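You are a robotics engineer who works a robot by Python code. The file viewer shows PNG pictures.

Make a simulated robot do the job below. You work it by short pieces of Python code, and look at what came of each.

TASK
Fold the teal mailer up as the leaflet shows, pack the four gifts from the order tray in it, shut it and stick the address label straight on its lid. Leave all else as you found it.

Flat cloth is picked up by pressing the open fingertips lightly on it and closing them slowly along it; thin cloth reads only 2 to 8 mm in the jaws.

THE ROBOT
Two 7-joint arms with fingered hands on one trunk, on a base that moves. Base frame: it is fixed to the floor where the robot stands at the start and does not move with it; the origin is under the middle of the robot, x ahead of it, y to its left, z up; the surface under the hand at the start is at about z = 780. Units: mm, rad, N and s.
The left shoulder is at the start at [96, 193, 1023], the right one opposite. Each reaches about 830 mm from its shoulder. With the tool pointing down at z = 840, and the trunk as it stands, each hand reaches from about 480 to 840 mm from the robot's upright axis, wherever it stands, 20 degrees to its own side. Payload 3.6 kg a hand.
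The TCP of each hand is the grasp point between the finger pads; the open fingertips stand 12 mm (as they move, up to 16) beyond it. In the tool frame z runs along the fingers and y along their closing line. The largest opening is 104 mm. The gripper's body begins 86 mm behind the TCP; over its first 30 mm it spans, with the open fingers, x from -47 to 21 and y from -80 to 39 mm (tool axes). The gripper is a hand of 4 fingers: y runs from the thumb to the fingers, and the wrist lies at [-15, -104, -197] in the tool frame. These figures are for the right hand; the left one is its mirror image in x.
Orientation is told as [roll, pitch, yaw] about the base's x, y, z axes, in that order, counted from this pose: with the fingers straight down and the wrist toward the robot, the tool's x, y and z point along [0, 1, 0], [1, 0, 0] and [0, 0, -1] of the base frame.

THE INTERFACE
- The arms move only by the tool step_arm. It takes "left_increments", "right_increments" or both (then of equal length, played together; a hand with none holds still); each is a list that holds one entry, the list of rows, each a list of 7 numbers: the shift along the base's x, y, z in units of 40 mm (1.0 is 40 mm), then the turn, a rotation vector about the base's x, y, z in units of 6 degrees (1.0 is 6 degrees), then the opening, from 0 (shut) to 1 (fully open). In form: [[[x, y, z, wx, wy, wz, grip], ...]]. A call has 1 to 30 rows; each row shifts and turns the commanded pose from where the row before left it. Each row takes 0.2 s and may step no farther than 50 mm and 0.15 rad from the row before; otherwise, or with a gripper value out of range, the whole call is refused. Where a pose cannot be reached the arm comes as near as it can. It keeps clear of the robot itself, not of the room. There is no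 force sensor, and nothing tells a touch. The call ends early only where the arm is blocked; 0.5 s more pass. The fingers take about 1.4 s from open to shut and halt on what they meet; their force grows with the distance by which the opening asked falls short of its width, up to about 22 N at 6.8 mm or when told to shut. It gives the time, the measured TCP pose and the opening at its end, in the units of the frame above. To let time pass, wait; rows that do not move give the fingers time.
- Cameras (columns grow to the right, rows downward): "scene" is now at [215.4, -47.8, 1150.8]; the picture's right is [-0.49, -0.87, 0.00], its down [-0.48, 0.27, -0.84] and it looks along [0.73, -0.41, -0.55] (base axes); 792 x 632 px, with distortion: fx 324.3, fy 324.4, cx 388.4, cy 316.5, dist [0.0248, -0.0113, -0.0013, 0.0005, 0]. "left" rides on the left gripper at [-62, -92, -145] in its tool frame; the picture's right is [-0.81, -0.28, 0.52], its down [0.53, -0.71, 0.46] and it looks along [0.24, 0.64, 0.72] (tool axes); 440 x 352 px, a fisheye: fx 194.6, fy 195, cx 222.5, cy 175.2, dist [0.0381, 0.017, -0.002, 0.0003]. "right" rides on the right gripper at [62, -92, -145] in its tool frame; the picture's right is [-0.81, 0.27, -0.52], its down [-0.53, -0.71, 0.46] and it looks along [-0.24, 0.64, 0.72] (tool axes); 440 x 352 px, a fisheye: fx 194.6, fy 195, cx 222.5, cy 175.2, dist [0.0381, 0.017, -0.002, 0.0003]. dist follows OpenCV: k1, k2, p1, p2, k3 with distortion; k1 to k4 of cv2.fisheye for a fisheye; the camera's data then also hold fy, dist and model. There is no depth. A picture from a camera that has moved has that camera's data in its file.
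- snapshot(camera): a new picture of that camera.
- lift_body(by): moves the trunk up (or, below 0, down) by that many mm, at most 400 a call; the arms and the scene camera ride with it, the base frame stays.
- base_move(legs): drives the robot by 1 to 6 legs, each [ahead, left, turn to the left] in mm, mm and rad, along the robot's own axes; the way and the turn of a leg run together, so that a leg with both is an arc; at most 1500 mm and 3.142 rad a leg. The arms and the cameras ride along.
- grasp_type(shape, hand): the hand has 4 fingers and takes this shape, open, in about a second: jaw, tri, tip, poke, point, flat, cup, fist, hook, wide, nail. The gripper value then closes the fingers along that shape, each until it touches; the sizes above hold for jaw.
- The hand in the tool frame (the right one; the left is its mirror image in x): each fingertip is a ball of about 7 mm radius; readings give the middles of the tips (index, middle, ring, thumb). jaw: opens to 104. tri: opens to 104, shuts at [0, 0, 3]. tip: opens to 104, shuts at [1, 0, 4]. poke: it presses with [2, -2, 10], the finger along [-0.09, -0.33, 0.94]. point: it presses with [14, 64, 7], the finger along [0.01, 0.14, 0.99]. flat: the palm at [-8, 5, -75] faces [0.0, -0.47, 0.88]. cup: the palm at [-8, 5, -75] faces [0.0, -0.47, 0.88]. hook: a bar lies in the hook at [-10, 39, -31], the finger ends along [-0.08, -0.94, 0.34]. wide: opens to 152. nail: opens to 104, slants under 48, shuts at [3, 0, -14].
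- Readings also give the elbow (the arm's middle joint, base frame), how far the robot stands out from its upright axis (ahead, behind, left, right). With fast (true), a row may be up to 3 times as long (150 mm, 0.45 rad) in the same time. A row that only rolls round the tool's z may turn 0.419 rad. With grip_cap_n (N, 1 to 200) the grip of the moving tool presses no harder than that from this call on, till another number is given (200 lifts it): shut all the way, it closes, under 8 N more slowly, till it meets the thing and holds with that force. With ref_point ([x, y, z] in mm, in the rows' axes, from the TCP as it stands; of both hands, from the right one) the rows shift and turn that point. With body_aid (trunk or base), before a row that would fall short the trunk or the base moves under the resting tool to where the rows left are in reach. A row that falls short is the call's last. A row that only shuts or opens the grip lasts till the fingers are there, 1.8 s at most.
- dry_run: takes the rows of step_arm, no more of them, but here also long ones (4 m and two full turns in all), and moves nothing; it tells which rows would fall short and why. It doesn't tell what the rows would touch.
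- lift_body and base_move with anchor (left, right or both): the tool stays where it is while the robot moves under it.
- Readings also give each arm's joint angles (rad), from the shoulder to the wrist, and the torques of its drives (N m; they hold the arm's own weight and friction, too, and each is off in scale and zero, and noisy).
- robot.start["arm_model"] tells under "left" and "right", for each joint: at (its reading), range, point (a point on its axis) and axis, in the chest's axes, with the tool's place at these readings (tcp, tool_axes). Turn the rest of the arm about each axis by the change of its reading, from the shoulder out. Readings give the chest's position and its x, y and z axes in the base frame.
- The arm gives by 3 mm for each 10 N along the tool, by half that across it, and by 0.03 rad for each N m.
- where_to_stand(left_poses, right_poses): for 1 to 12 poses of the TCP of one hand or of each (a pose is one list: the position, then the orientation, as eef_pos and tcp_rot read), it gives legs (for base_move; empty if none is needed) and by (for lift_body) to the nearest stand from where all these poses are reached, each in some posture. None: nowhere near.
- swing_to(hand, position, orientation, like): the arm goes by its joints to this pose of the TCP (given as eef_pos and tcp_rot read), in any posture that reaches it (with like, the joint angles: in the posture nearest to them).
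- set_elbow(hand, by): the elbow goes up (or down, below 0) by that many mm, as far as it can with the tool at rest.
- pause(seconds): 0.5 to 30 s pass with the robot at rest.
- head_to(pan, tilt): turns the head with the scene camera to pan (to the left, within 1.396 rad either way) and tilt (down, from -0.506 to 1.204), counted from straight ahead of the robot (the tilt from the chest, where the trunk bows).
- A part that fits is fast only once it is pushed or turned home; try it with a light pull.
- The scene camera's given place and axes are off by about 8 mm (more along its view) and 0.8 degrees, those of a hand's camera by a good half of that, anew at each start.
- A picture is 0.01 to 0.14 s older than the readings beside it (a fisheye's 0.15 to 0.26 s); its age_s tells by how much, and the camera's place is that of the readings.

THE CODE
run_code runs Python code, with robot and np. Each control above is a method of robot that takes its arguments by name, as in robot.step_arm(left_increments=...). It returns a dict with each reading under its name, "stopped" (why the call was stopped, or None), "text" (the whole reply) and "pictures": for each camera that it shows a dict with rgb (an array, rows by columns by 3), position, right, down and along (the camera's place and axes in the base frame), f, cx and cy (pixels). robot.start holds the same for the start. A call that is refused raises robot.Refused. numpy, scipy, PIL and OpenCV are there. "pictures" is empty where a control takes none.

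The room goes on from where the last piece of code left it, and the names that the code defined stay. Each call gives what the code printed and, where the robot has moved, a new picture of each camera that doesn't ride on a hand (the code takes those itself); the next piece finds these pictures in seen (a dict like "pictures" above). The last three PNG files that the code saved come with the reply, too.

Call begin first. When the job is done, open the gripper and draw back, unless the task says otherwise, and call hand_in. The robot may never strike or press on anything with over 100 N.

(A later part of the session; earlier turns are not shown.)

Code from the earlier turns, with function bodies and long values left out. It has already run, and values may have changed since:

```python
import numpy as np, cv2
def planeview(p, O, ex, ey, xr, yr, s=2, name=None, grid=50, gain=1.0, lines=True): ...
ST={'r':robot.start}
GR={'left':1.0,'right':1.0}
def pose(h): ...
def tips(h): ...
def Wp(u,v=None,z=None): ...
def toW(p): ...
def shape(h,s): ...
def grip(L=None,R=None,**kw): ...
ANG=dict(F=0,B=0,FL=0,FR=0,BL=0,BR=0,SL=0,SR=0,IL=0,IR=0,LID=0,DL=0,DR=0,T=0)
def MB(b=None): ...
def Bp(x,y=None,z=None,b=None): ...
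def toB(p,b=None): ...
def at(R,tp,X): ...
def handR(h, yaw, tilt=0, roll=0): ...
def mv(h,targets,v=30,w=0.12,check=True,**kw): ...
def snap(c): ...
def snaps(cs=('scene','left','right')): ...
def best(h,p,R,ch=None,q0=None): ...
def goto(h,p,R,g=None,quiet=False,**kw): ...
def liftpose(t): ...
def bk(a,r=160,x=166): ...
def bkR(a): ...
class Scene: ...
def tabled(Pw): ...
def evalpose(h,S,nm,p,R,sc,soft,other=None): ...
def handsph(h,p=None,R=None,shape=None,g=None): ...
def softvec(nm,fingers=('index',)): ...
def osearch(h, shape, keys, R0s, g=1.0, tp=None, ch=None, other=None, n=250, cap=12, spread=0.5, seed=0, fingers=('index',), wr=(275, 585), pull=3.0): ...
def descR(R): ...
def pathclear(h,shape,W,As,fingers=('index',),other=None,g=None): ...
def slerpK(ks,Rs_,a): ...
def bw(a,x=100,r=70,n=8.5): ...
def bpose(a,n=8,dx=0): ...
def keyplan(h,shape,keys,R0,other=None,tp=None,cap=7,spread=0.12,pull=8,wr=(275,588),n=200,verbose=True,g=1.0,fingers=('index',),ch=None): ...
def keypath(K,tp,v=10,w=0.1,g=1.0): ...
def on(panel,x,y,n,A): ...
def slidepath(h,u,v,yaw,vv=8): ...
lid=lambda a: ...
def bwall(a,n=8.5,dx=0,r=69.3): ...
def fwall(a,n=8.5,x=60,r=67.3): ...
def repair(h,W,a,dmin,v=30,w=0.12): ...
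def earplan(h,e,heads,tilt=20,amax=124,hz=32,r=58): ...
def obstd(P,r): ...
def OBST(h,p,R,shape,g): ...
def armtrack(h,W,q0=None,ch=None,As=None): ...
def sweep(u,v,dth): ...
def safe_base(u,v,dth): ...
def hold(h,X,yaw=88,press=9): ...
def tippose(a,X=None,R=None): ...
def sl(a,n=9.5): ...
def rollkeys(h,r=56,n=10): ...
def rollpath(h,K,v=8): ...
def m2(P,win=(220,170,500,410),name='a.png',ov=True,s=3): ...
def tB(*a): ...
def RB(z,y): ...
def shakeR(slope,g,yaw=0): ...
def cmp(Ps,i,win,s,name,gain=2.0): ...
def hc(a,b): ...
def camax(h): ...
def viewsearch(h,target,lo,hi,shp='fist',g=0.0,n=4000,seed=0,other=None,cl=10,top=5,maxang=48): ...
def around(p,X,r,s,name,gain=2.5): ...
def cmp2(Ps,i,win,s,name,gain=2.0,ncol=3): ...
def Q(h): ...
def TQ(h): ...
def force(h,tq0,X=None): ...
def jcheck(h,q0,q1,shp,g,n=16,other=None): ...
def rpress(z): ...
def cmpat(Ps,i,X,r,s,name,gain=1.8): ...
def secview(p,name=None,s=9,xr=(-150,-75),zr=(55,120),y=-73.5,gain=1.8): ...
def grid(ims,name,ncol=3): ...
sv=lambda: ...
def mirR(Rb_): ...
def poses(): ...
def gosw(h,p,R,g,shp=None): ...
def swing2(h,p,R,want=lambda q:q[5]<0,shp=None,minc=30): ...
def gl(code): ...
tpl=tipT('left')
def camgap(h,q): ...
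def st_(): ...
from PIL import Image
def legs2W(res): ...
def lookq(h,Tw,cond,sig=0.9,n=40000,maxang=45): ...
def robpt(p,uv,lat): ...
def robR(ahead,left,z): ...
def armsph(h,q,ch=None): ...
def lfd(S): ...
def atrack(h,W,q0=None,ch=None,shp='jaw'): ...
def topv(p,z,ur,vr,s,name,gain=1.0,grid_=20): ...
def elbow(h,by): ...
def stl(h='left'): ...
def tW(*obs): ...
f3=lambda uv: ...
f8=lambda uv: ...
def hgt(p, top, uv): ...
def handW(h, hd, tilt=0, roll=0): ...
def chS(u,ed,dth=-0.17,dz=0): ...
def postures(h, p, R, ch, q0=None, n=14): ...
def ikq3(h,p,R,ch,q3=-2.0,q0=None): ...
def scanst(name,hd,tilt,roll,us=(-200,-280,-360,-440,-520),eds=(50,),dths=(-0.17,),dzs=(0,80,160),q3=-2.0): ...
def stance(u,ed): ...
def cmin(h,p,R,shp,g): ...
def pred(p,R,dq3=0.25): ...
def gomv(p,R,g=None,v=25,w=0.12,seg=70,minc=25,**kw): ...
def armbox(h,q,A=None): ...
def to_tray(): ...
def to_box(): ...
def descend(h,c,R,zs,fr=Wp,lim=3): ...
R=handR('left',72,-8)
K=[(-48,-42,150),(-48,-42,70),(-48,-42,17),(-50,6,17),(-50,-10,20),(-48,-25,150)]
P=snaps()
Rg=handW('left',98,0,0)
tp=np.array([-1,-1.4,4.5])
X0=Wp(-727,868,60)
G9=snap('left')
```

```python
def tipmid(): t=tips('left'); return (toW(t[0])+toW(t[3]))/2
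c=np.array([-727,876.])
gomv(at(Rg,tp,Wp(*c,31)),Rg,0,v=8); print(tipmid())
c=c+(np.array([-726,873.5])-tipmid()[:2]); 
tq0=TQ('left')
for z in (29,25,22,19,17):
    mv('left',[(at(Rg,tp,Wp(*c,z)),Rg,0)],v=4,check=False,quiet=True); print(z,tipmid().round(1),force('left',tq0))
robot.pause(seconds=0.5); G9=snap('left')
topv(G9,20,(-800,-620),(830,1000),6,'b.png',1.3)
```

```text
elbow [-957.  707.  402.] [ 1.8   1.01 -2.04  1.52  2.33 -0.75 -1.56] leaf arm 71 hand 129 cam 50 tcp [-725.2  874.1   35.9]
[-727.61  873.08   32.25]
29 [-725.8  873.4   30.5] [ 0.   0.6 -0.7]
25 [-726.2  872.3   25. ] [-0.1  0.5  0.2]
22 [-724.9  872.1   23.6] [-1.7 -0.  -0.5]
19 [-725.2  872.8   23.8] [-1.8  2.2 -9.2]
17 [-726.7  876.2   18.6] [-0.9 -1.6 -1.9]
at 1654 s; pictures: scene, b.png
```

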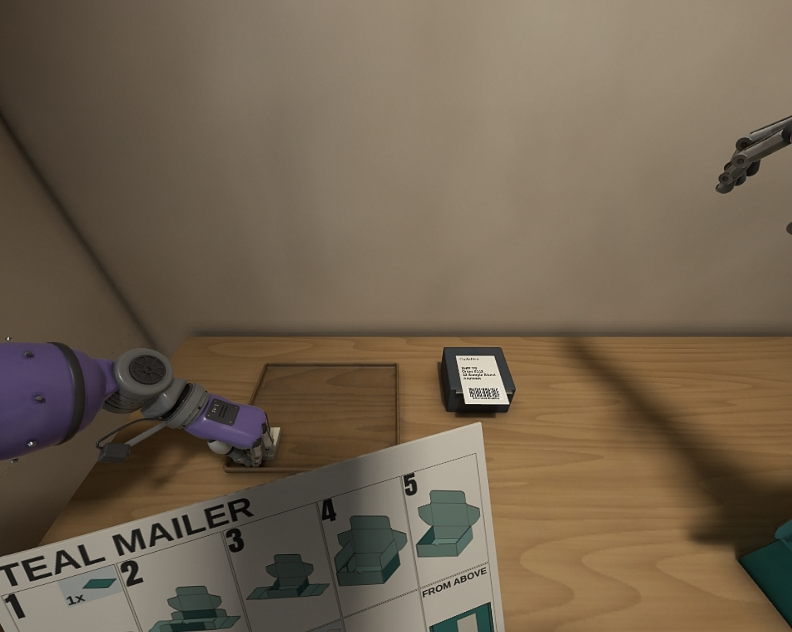

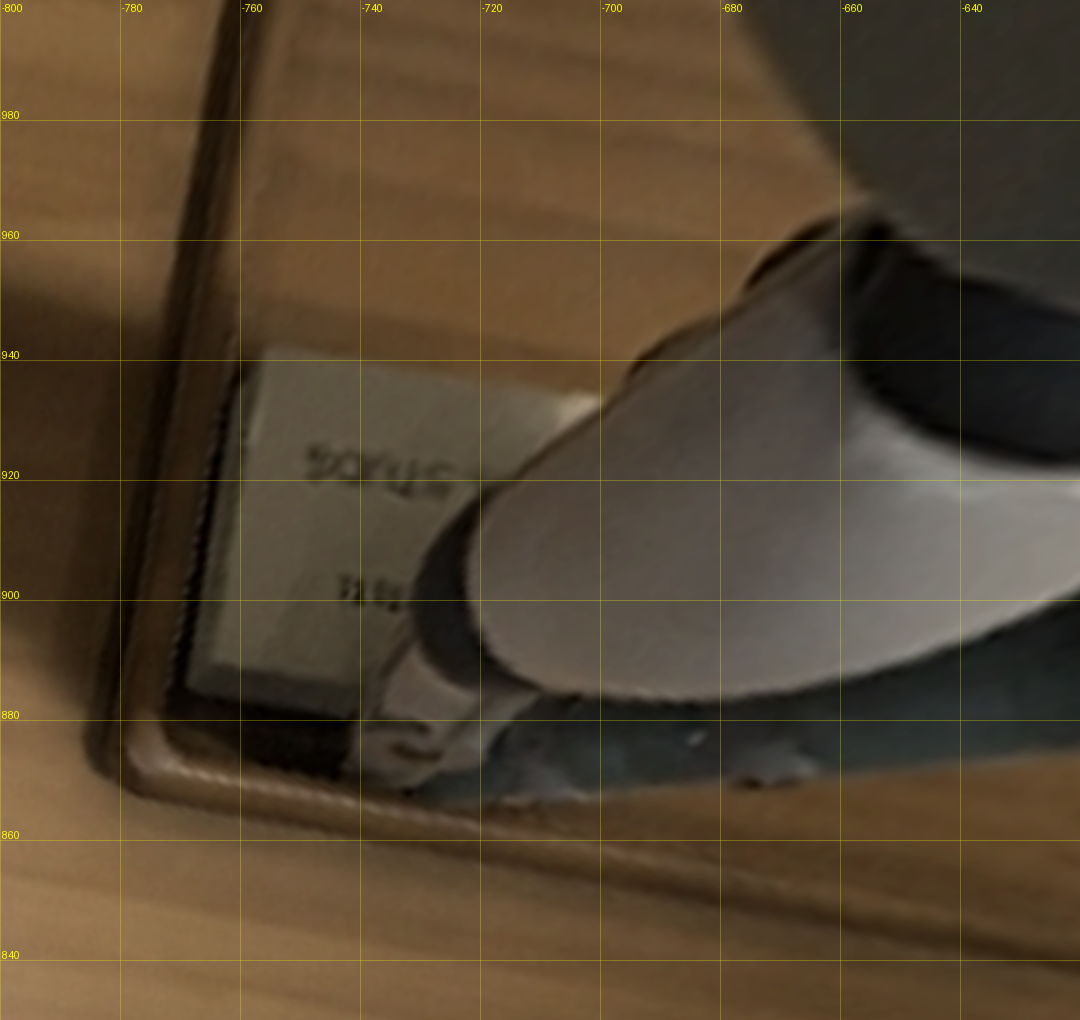

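```python
mv('left',[(at(Rg,tp,Wp(c[0]+1,c[1]+6,15)),Rg,0)],v=3,check=False,quiet=True); print(tipmid())
mv('left',[(at(Rg,tp,Wp(c[0]+20,c[1]+72,15)),Rg,0)],v=5,check=False,quiet=True); print(tipmid(),force('left',tq0))
gomv(at(Rg,tp,Wp(c[0]+18,c[1]+62,60)),Rg,0,v=12)
gomv(Wp(-700,965,170),handW('left',60,0),0,v=25)
shape('left','jaw')
gomv(Wp(-705,975,130),handW('left',10,0),0.72,v=25)
robot.pause(seconds=0.5); G9=snap('left'); S9=snap('scene')
topv(G9,20,(-800,-600),(880,1060),6,'b.png',1.3)
```

```text
[-723.45  879.84   15.4 ]
[-706.85  946.29   16.1 ] [-1.6  0.8  3.3]
  elbow [-920.  740.  404.] [ 1.82  0.86 -1.97  1.27  2.4  -0.9  -1.57] leaf arm 99 hand 175 cam 40 tcp [-705.1  935.8   65. ]
  elbow [-958.  709.  480.] [ 2.21  1.01 -2.18  1.66  2.02 -0.56 -0.53] leaf arm 137 hand 144 cam 65 tcp [-698.9  962.   169.9]
  elbow [-953.  716.  444.] [ 2.01  0.99 -2.03  1.87  0.79 -0.84  1.26] leaf arm 90 hand 131 cam 104 tcp [-703.9  973.6  130.6]
at 1667 s; pictures: scene, b.png
```

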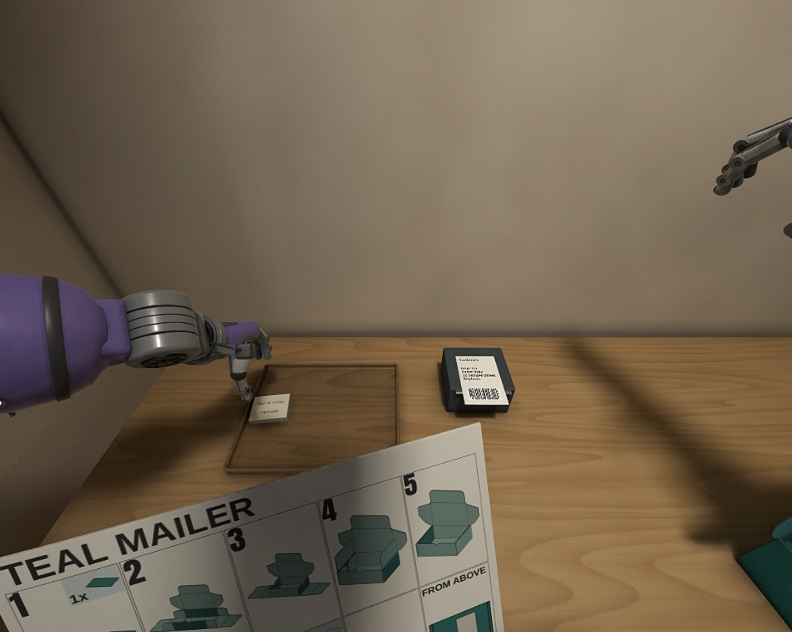

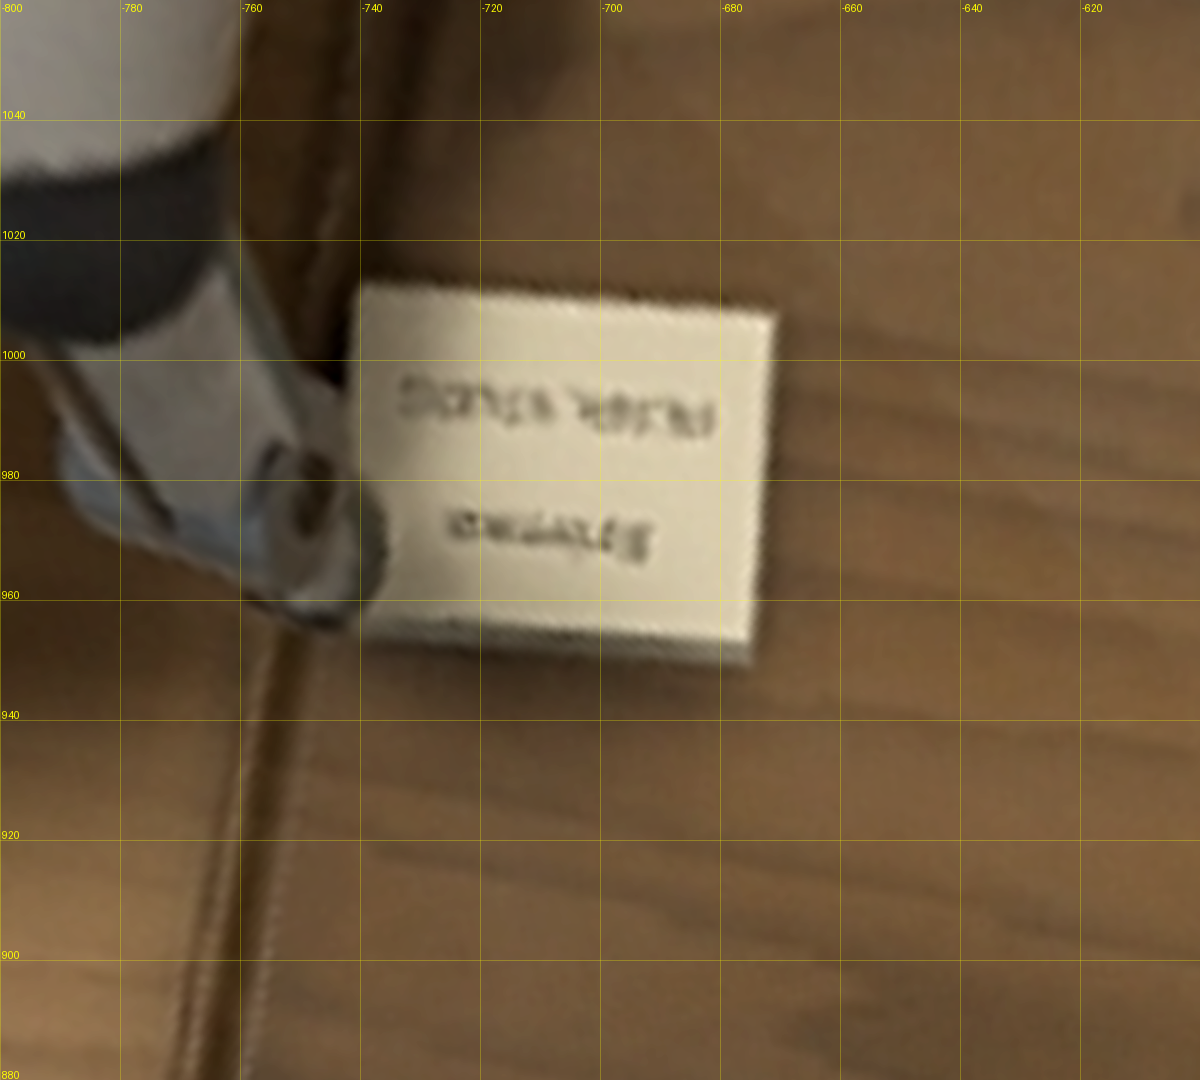

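```python
Rg=handW('left',4.5,0,0); cS=(-702,983)
print(pred(Wp(*cS,17),Rg))
gomv(Wp(*cS,60),Rg,0.72,v=20)
gomv(Wp(*cS,30),Rg,0.72,v=8); print([toW(t).round(1) for t in tips('left')])
zc=descend('left',cS,Rg,[24,20,18,16.5],lim=4)
print([toW(t).round(1) for t in tips('left')])
```

```text
([(53, 0.54, 107), (40, 0.79, 106)], 132)
  elbow [-928.  738.  409.] [ 1.85  0.89 -2.03  1.73  0.63 -0.82  1.47] leaf arm 64 hand 125 cam 107 tcp [-700.5  981.4   60.4]
  elbow [-919.  737.  390.] [ 1.78  0.85 -2.03  1.66  0.56 -0.78  1.52] leaf arm 55 hand 128 cam 107 tcp [-701.5  979.8   30.3]
[array([-692.5, 1023.4,   27.3]), array([-708.5, 1025.5,   26.4]), array([-726.2, 1026.1,   29.8]), array([-705.3,  933.5,   27. ])]
24 [-701.4  980.6   23.9] [ 0.5  0.2 -1. ] [0. 0. 0. 0.]
20 [-701.5  982.    20. ] [ 0.4  0.9 -0.8] [0. 0. 0. 0.]
18 [-699.7  981.8   18.1] [ 0.4  0.9 -1.2] [0. 0. 0. 0.]
16.5 [-699.8  982.5   17. ] [ 1.3  1.5 -4.6] [0.  1.8 0.  0. ]
[array([-690.9, 1026.1,   14.1]), array([-707.7, 1026.6,   13.1]), array([-724.6, 1028.8,   16.7]), array([-703.6,  936.2,   13.6])]
at 1671 s; pictures: scene
```

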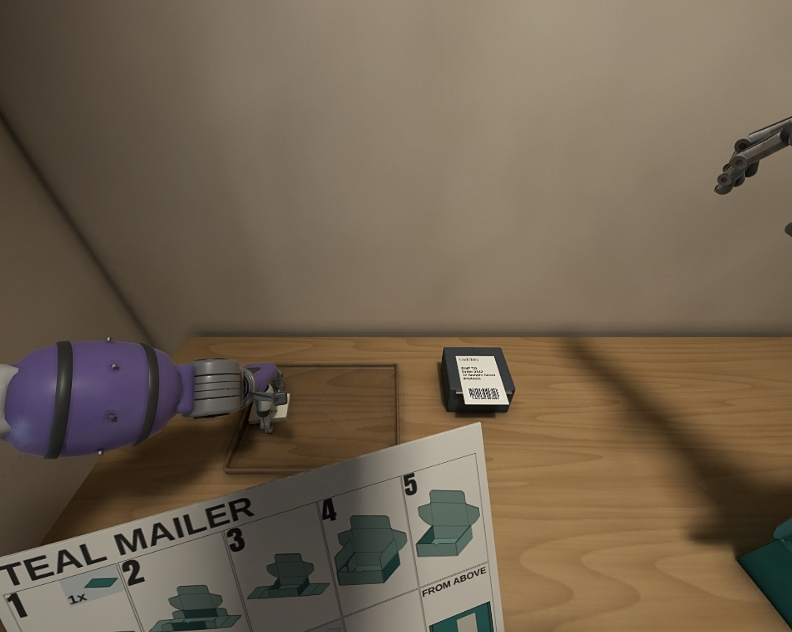

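```python
mv('left',[(Wp(*cS,18),Rg,0.72)],v=4,check=False,quiet=True)
grip(L=0.0,grip_cap_n=10); print(ST['r']['left_width'],[toW(t).round(1) for t in tips('left')])
gomv(Wp(cS[0]+4,cS[1],60),Rg,0.0,v=8); print(ST['r']['left_width'])
robot.pause(seconds=0.5); G9=snap('left')
Image.fromarray(G9['rgb']).resize((1320,1056),Image.LANCZOS).save('a.png')
assert ST['r']['left_width']>45
```

```text
left p [1125.   149.2  798. ] err [-1.78 -0.54  0.  ] rerr [ 0.2  -0.12 -0.2 ] w 52.9
52.9 [array([-692.9, 1011.8,   13.8]), array([-709.4, 1011.9,   14.3]), array([-726.8, 1014.2,   18.1]), array([-704.5,  944.7,   15. ])]
  elbow [-925.  740.  406.] [ 1.85  0.87 -2.03  1.72  0.62 -0.83  1.48] leaf arm 64 hand 124 cam 107 tcp [-696.6  980.2   59.5]
48.0
at 1675 s; pictures: scene, a.png
```

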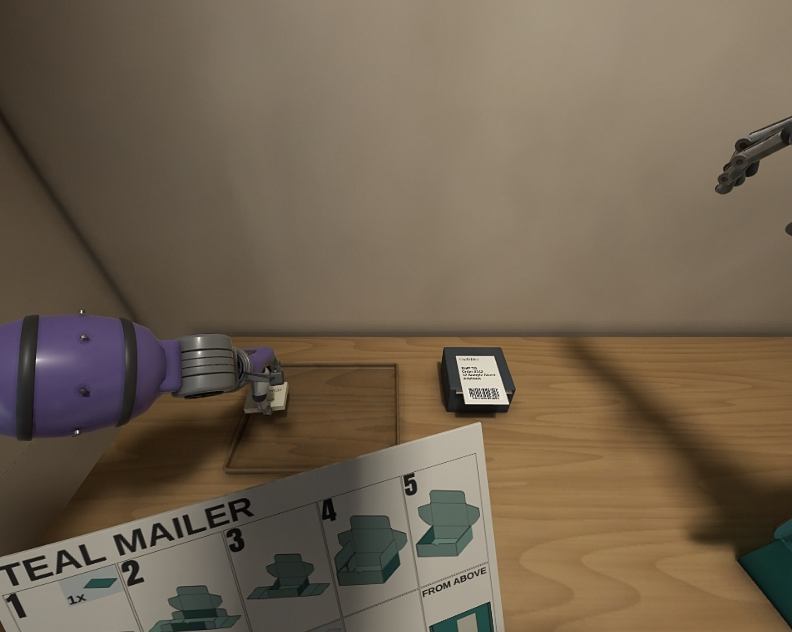

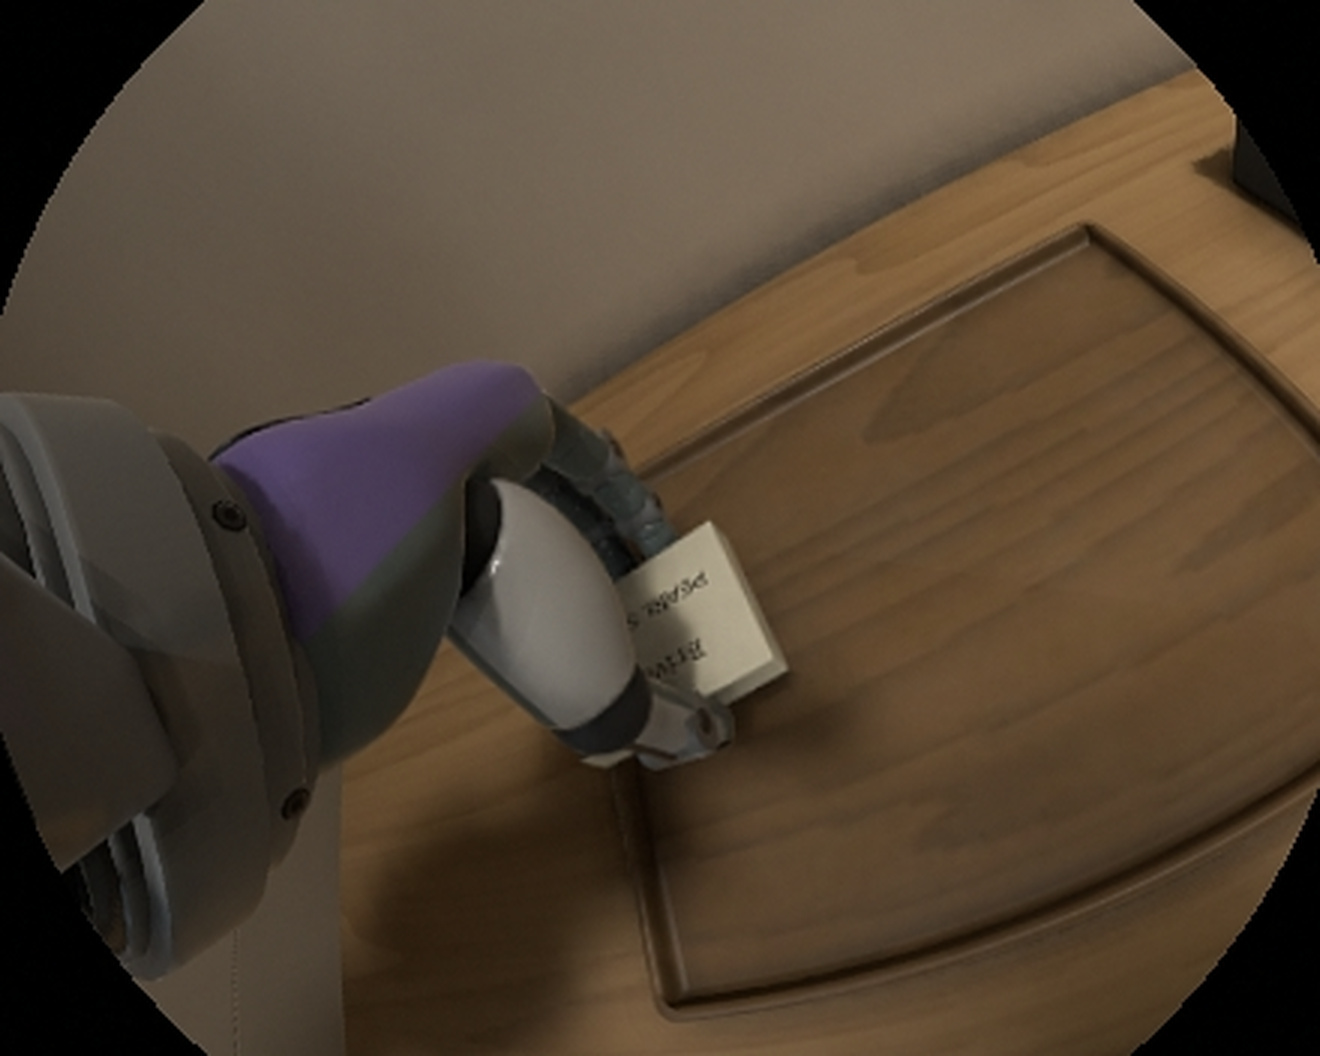

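```python
gomv(Wp(-690,980,200),Rg,0.0,v=25)
gomv(Wp(-640,950,330),handW('left',40,0),0.0,v=25)
to_box()
Rp=handR('left',90,-2)
print([cmin('left',Bp((-47,-37,z)),Rp,'jaw',0.6) for z in (150,100,70,40,15)])
mv('left',[(Bp((-46,-36,140)),Rp,0),(Bp((-47,-37,45)),Rp,0)],v=18); print(armbox('left',Q('left')), toB(pose('left')[0]))
robot.pause(seconds=0.5); P=snaps(); m2(P,win=(320,260,520,460),s=5,ov=False)
```

```text
elbow [-944.  721.  472.] [ 2.17  0.96 -1.99  1.92  0.95 -1.02  1.28] leaf arm 131 hand 161 cam 105 tcp [-688.7  977.5  198.2]
  elbow [-952.  708.  516.] [ 2.37  0.98 -1.83  1.88  1.56 -0.98  0.42] leaf arm 183 hand 227 cam 80 tcp [-638.2  948.4  330.6]
  elbow [-925.  730.  514.] [ 2.31  0.89 -1.61  1.7   2.12 -1.19 -0.51] leaf arm 176 hand 201 cam 34 tcp [-600.3  897.9  380.4]
47.7
sweep {'left': (369, 142), 'right': (136, 342)}
base None [446.6, 127.0, -0.382]
sweep {'left': (89, 107), 'right': (93, 368)}
base None [190.0, -312.3, -0.383]
  elbow [-415.  494.  514.] [ 2.31  0.88 -1.61  1.7   2.12 -1.19 -0.51] leaf arm 271 hand 335 cam 34 tcp [-88.5 663.  379.7]
48.1
left p [ 506.1 -481.2 1000. ] err [-0.37 -0.67  0.  ] rerr [-0.02  0.18  0.09] w 47.6
  elbow [-339.  543.  489.] [ 2.18  0.61 -1.89  2.21  1.41 -0.68  0.3 ] leaf arm 249 hand 392 cam 82 tcp [ 45.9 509.7 220. ]
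[(30, ''), (22, 'PL'), (12, 'PL'), (11, 'IL'), (10, 'IL')]
left p [ 505.8 -464.3  825. ] err [-1.89 -0.84  0.  ] rerr [-0.29 -0.   -0.31] w 47.6
(57, 'DL') [-45.82 -38.7   45.  ]
at 1698 s; pictures: scene, a.png, b.png
```

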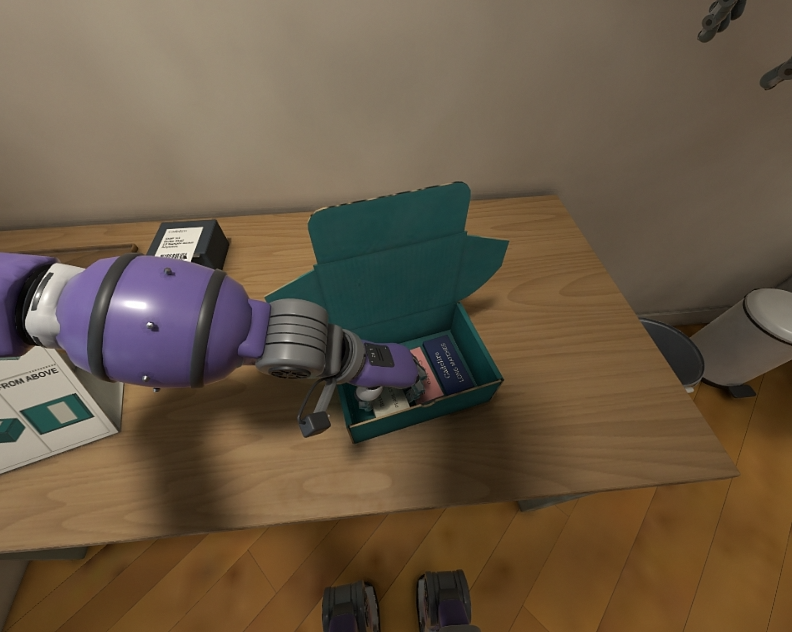

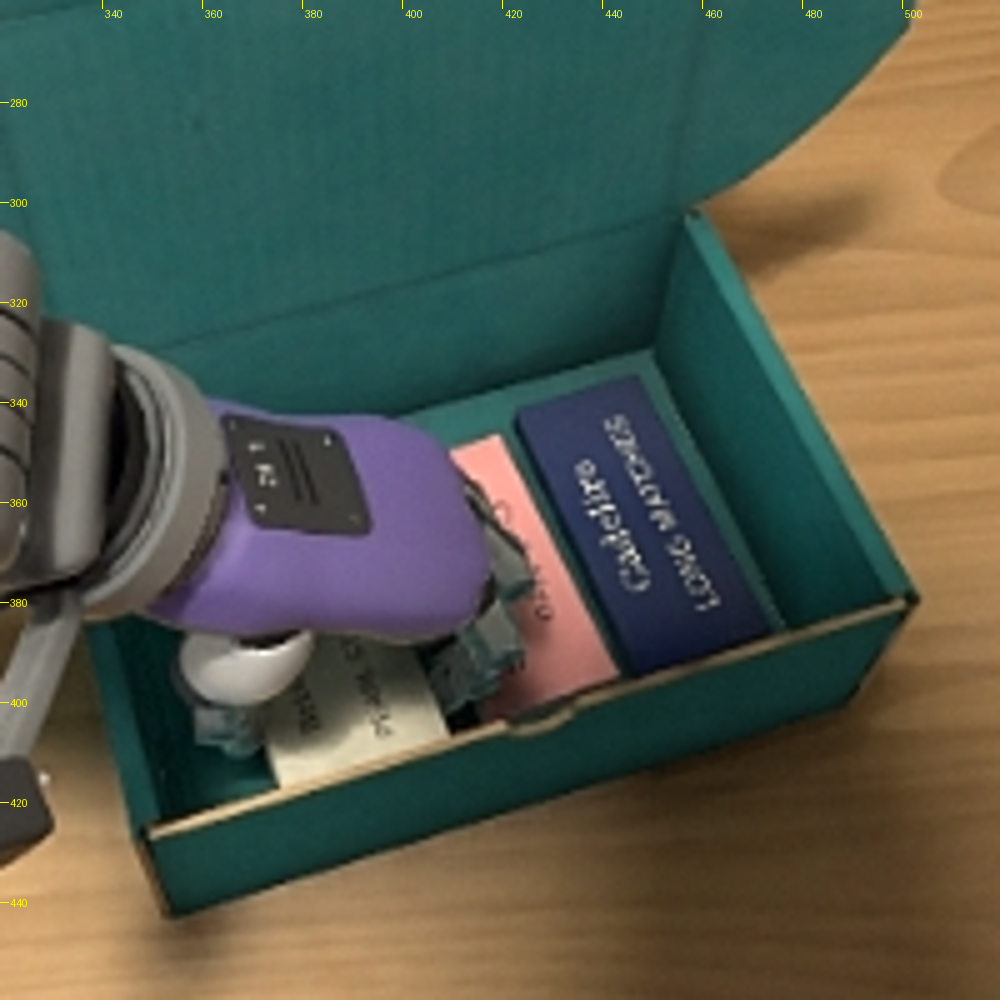

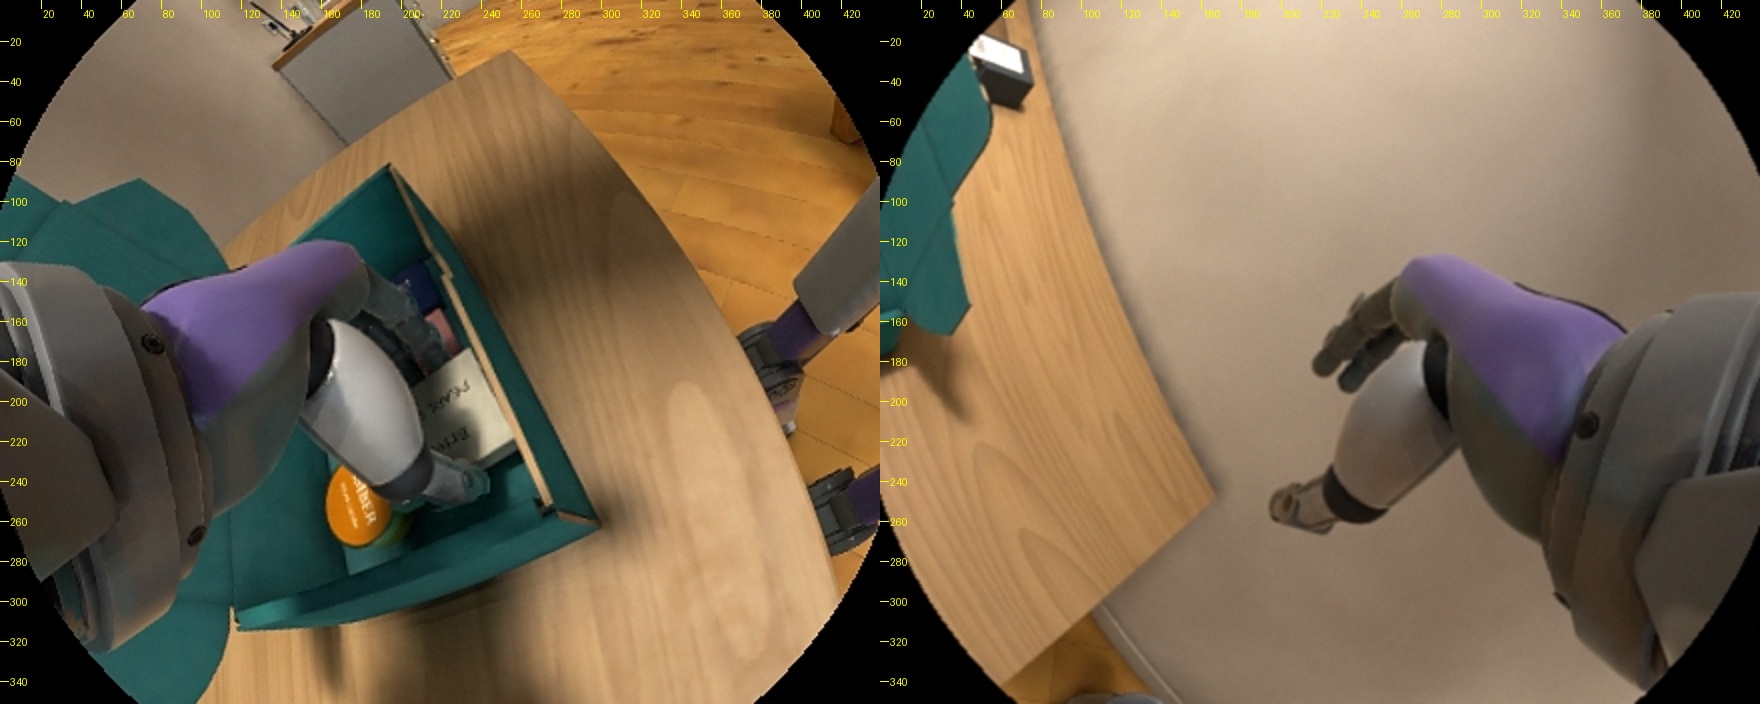

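```python
mv('left',[(Bp((-49,-36,26)),Rp,0)],v=6,quiet=True)
zc=descend('left',(-49,-36),Rp,[21,18],fr=lambda x,y,z:Bp((x,y,z)),lim=4)
mv('left',[(Bp((-50,-29,16.5)),Rp,0)],v=3,check=False)
grip(L=0.58)
mv('left',[(Bp((-49,-30,45)),Rp,0.58)],v=8,quiet=True)
mv('left',[(Bp((-46,-36,160)),Rp,0.58)],v=18,quiet=True)
mv('left',[(Bp((-100,-30,190)),handR('left',20,-20),0.58)],v=25,quiet=True)
robot.pause(seconds=0.5); P=snaps(); m2(P,win=(320,260,520,460),s=5,ov=False)
planeview(P[1],Bp((0,0,17)),MB()[:,0],MB()[:,1],(-130,130),(-90,90),4,'c.png',20,1.6); PACK=P
```

```text
21 [ 25.7 508.8  20.1] [ 1.   0.  -0.5] [0.  0.  0.8 1.6]
18 [ 26.  508.8  18.6] [ 0.9  0.1 -1.1] [0.  0.  0.8 1.6]
left p [ 515.6 -462.6  797.7] err [-0.51 -0.59  1.2 ] rerr [-0.32 -0.17 -0.26] w 47.6
left p [ 515.9 -462.5  797.3] err [-0.21 -0.49  0.8 ] rerr [-0.23 -0.01 -0.25] w 62.5
at 1708 s; pictures: scene, a.png, b.png, c.png
```

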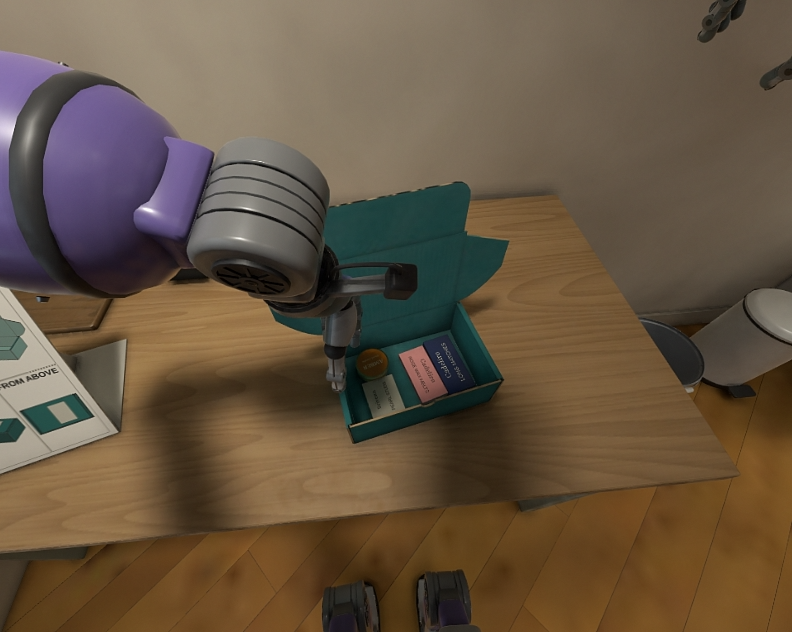

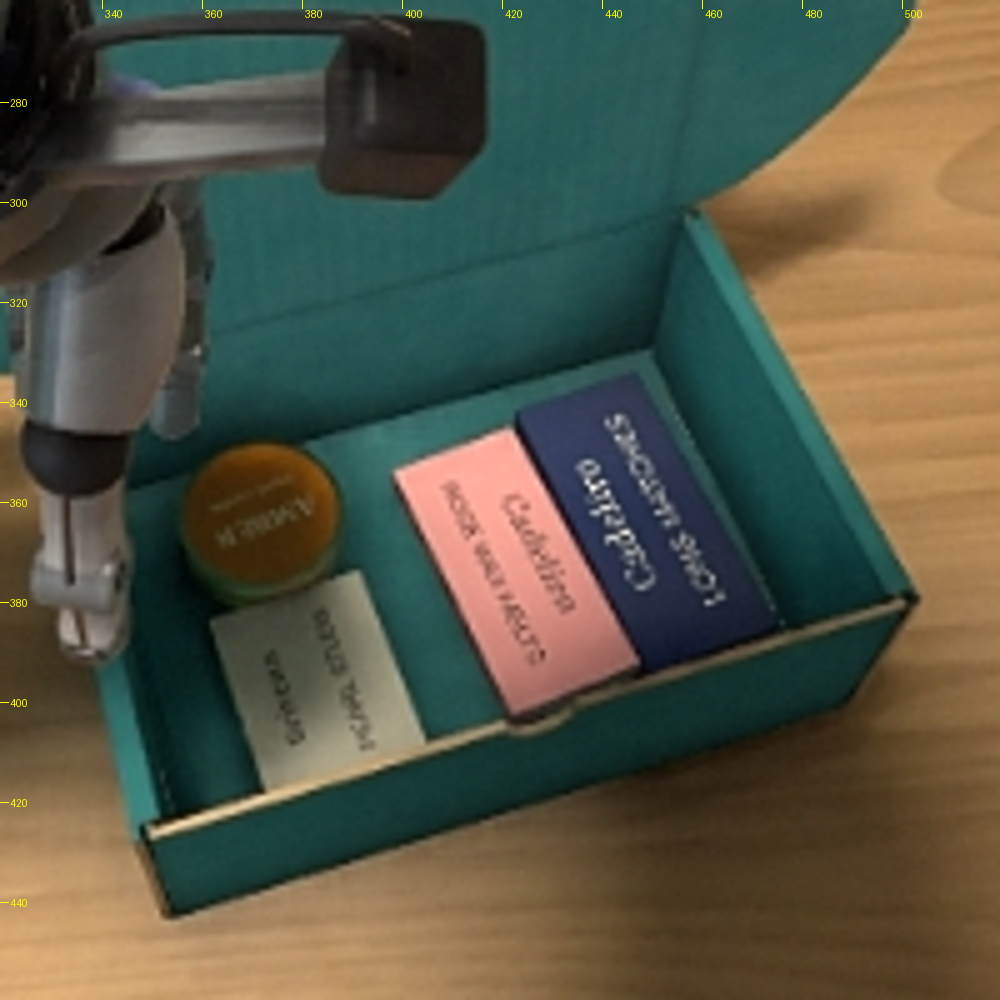

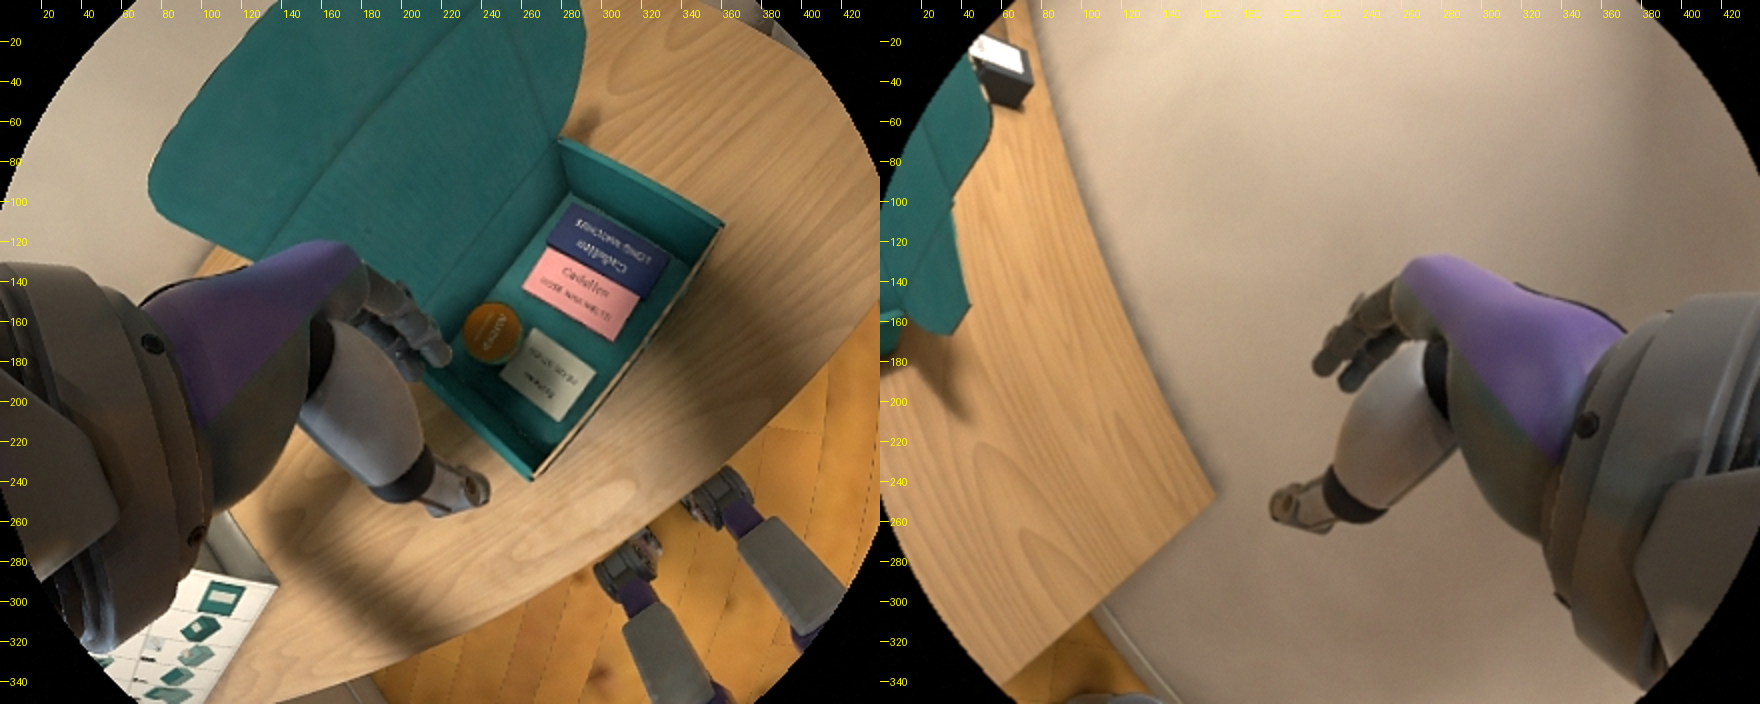

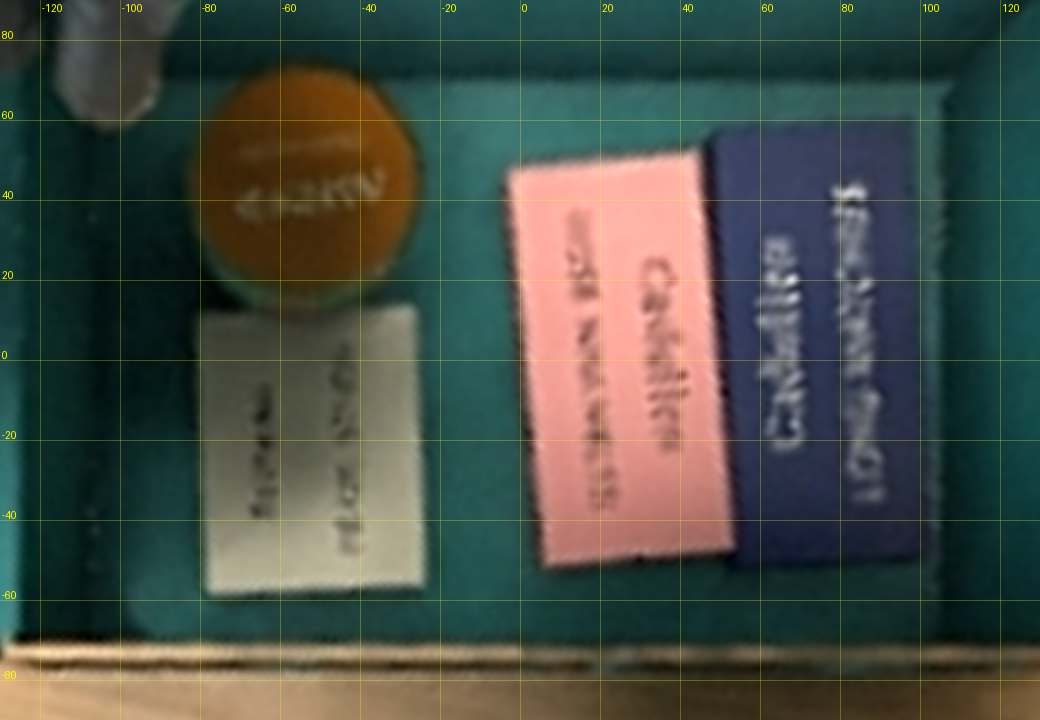

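```python
res=[]
for shp,tp,g in [('point',tpl,1),('poke',np.array([-2,-2,3.]),1),('tip',np.array([-1,-1.4,4.5]),0)]:
    for yaw in (-20,0,20,40,60,75,90):
        for tilt in (-30,-20,-10,0,10,20,30):
            for roll in (0,15,30):
                R=handR('left',yaw,tilt,roll); XX=[(102,0,21),(88,0,18)]
                cs=[]
                for X in XX:
                    p=at(R,tp,Bp(X)); S=handsph('left',p,R,shp,g); B=toB(S[:,:3]); far=np.linalg.norm(B-X,axis=1)>22
                    d=Scene(ANG).dist(B[far]).min(axis=1)-S[far,3]; cs.append(min(d.min(),(B[far,2]-S[far,3]).min()-18))
                if min(cs)>=2:
                    b=[best('left',at(R,tp,Bp(X)),R,q0=Q('left')) for X in XX]
                    res.append((round(min(cs),1),shp,yaw,tilt,roll,min(x[1] for x in b),min(armbox('left',x[0][1])[0] for x in b),max(x[0][0] for x in b)))
res.sort(key=lambda x:-min(x[0],x[6])); 
for x in res[:16]: print(x)
```

```text
(np.float64(10.9), 'point', 0, -30, 30, 0.67, 58, np.float64(0.0))
(np.float64(10.5), 'point', 0, -20, 30, 0.61, 74, np.float64(0.0))
(np.float64(9.5), 'point', 20, -20, 30, 0.68, 50, np.float64(0.0))
(np.float64(7.8), 'point', -20, -30, 30, 0.62, 76, np.float64(0.0))
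(np.float64(7.6), 'point', 20, -30, 30, 0.75, 23, np.float64(0.0))
(np.float64(7.6), 'point', 75, 10, 0, 0.63, 38, np.float64(0.0))
(np.float64(7.2), 'point', 40, 0, 15, 0.61, 60, np.float64(0.0))
(np.float64(6.8), 'point', 60, 10, 0, 0.62, 42, np.float64(0.0))
(np.float64(6.4), 'point', 60, 0, 15, 0.71, 36, np.float64(0.0))
(np.float64(6.3), 'point', 0, -20, 15, 0.51, 77, np.float64(0.0))
(np.float64(6.2), 'poke', 20, 10, 30, 0.68, 25, np.float64(0.0))
(np.float64(6.1), 'point', 0, -30, 15, 0.55, 51, np.float64(0.0))
(np.float64(6.1), 'point', 40, -20, 30, 0.76, 6, np.float64(0.0))
(np.float64(5.9), 'point', 20, -10, 15, 0.61, 80, np.float64(0.0))
(np.float64(5.7), 'tip', 0, 0, 30, 0.59, 47, np.float64(0.0))
(np.float64(5.7), 'tip', 20, 10, 30, 0.68, 27, np.float64(0.0))
at 1708 s; pictures: none, as the robot has not moved
```

```python
shape('left','point'); R=handR('left',75,10)
K=[(60,-20,190),(92,-8,110),(97,-5,60),(101,-5,30)]
print([cmin('left',at(R,tpl,Bp(X)),R,'point',1) for X in K])
mv('left',[(at(R,tpl,Bp(K[0])),R,1)],v=28,quiet=True)
mv('left',[(at(R,tpl,Bp(X)),R,1) for X in K[1:3]],v=15,quiet=True)
ti=lambda h='left':toB(tips(h)[0]).round(1)
print(ti(),armbox('left',Q('left')))
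off=np.array(K[2])-ti(); print(off)
tq0=None
for X in [(100.5,-5,32),(101,-5,26),(101,-5,23),(101,-5,20.5),(101,-5,18.5)]:
    mv('left',[(at(R,tpl,Bp(np.array(X)+off)),R,1)],v=5,check=False,quiet=True)
    if tq0 is None: tq0=TQ('left')
    print(X,ti(),force('left',tq0))
robot.pause(seconds=0.5); P=snaps(); m2(P,win=(320,260,520,460),s=5,ov=False)
```

```text
[(30, ''), (24, 'PR'), (7, 'IR'), (2, 'IR')]
[95.8 -6.2 57.8] (52, 'DL')
[1.2 1.2 2.2]
(100.5, -5, 32) [100.8  -5.4  32.5] [0. 0. 0.]
(101, -5, 26) [101.7  -6.   28.1] [ 3.   1.1 -2.1]
(101, -5, 23) [101.1  -5.3  24. ] [ 2.6  0.6 -1.8]
(101, -5, 20.5) [102.1  -5.8  21.7] [ 0.6  0.4 -1.9]
(101, -5, 18.5) [100.8  -3.8  21.3] [ 1.8  0.9 -4.1]
at 1719 s; pictures: scene, a.png, b.png
```

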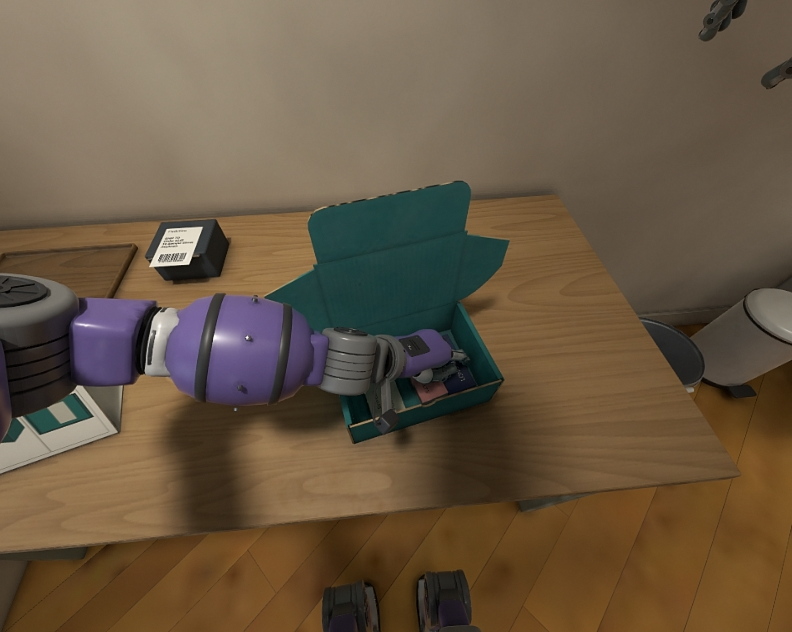

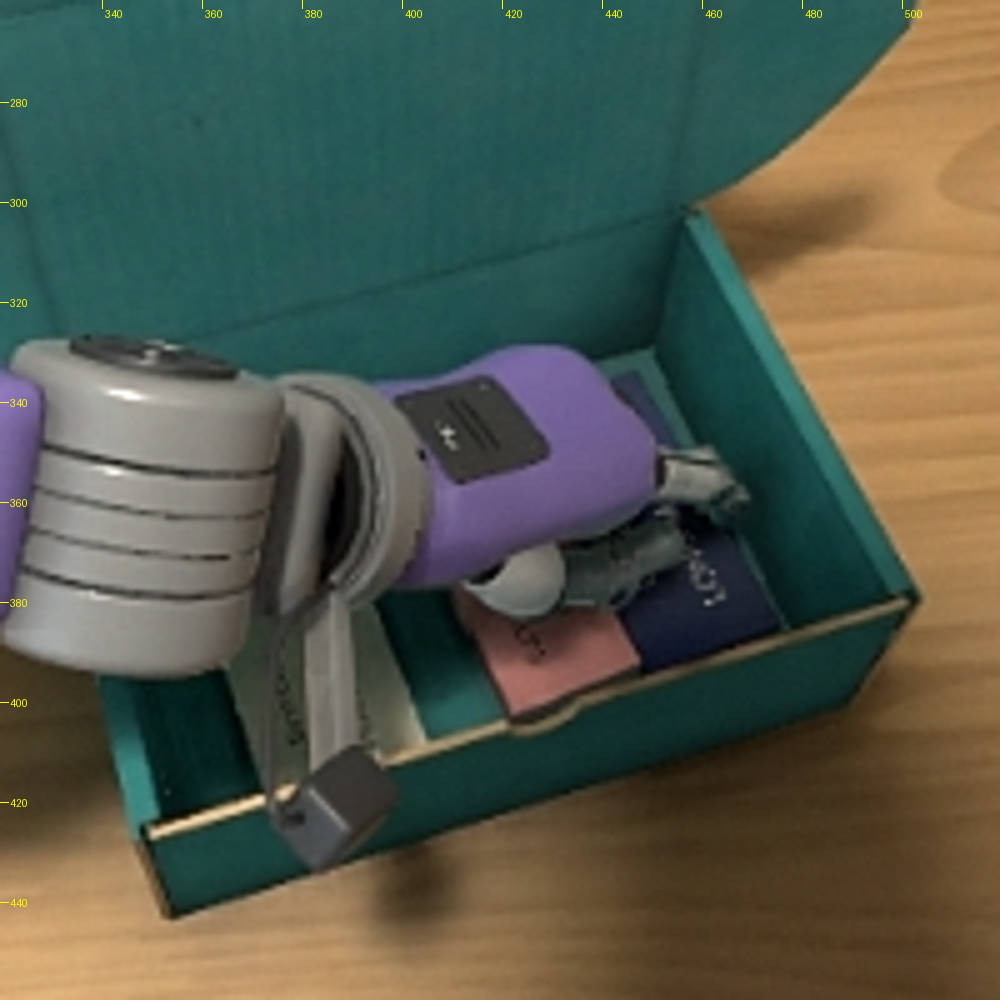

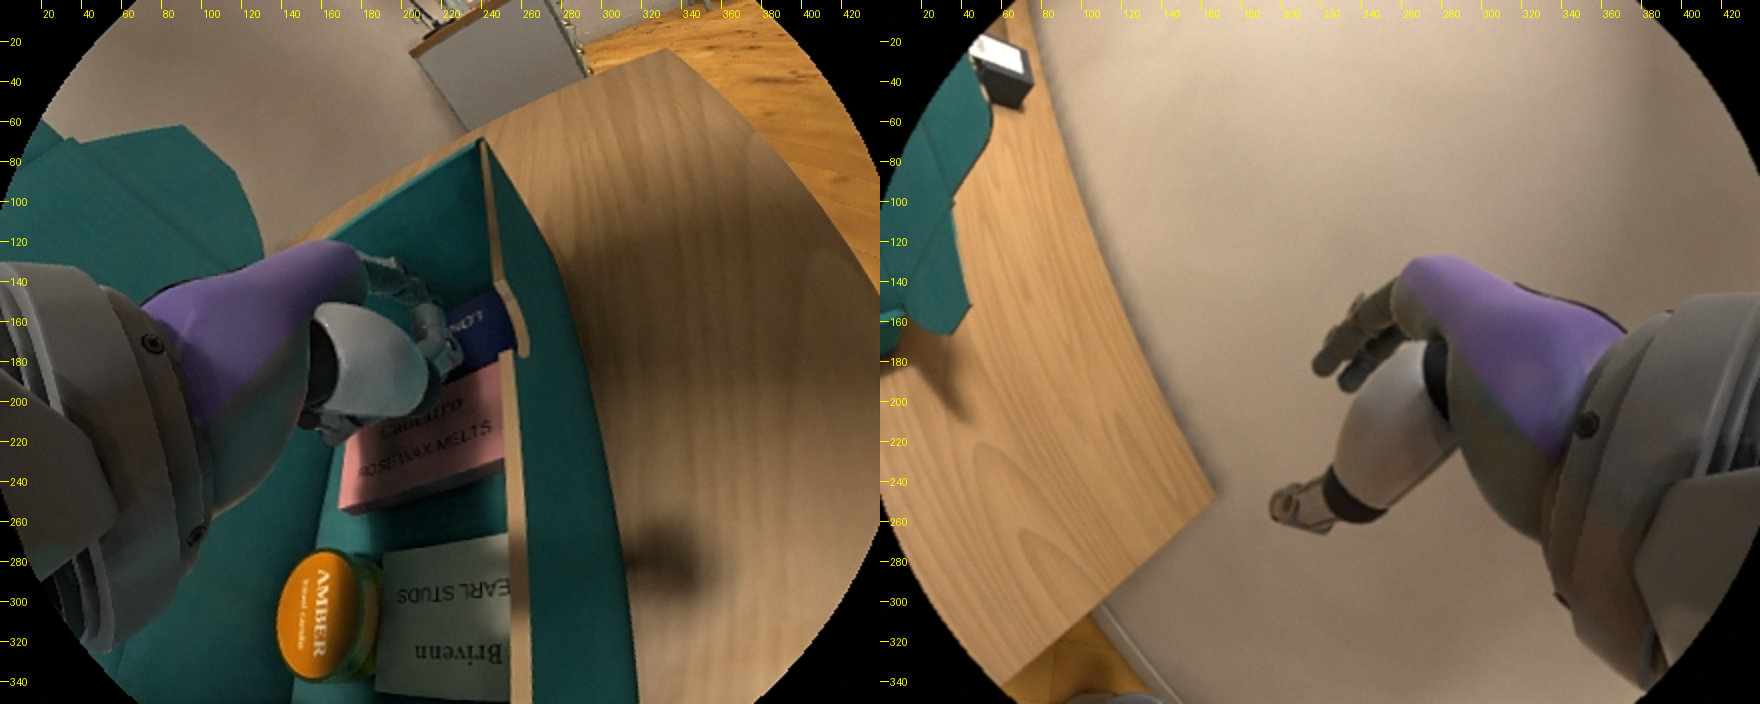

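```python
mv('left',[(at(R,tpl,Bp(np.array((86,-5,18.5))+off)),R,1)],v=2.5,check=False,quiet=True); print(ti(),force('left',tq0))
mv('left',[(at(R,tpl,Bp((86,-5,60))),R,1),(at(R,tpl,Bp((60,-20,170))),R,1)],v=15,quiet=True)
mv('left',[(Bp((-100,-30,190)),handR('left',20,-20),1)],v=25,quiet=True)
robot.pause(seconds=0.5); P=snaps(); m2(P,win=(280,160,520,460),s=4,ov=True)
planeview(P[1],Bp((0,0,17)),MB()[:,0],MB()[:,1],(-130,130),(-90,90),4,'c.png',20,1.6); PACK=P
```

```text
[86.3 -4.5 22. ] [-1.7  0.1 -4.3]
at 1726 s; pictures: scene, a.png, b.png, c.png
```

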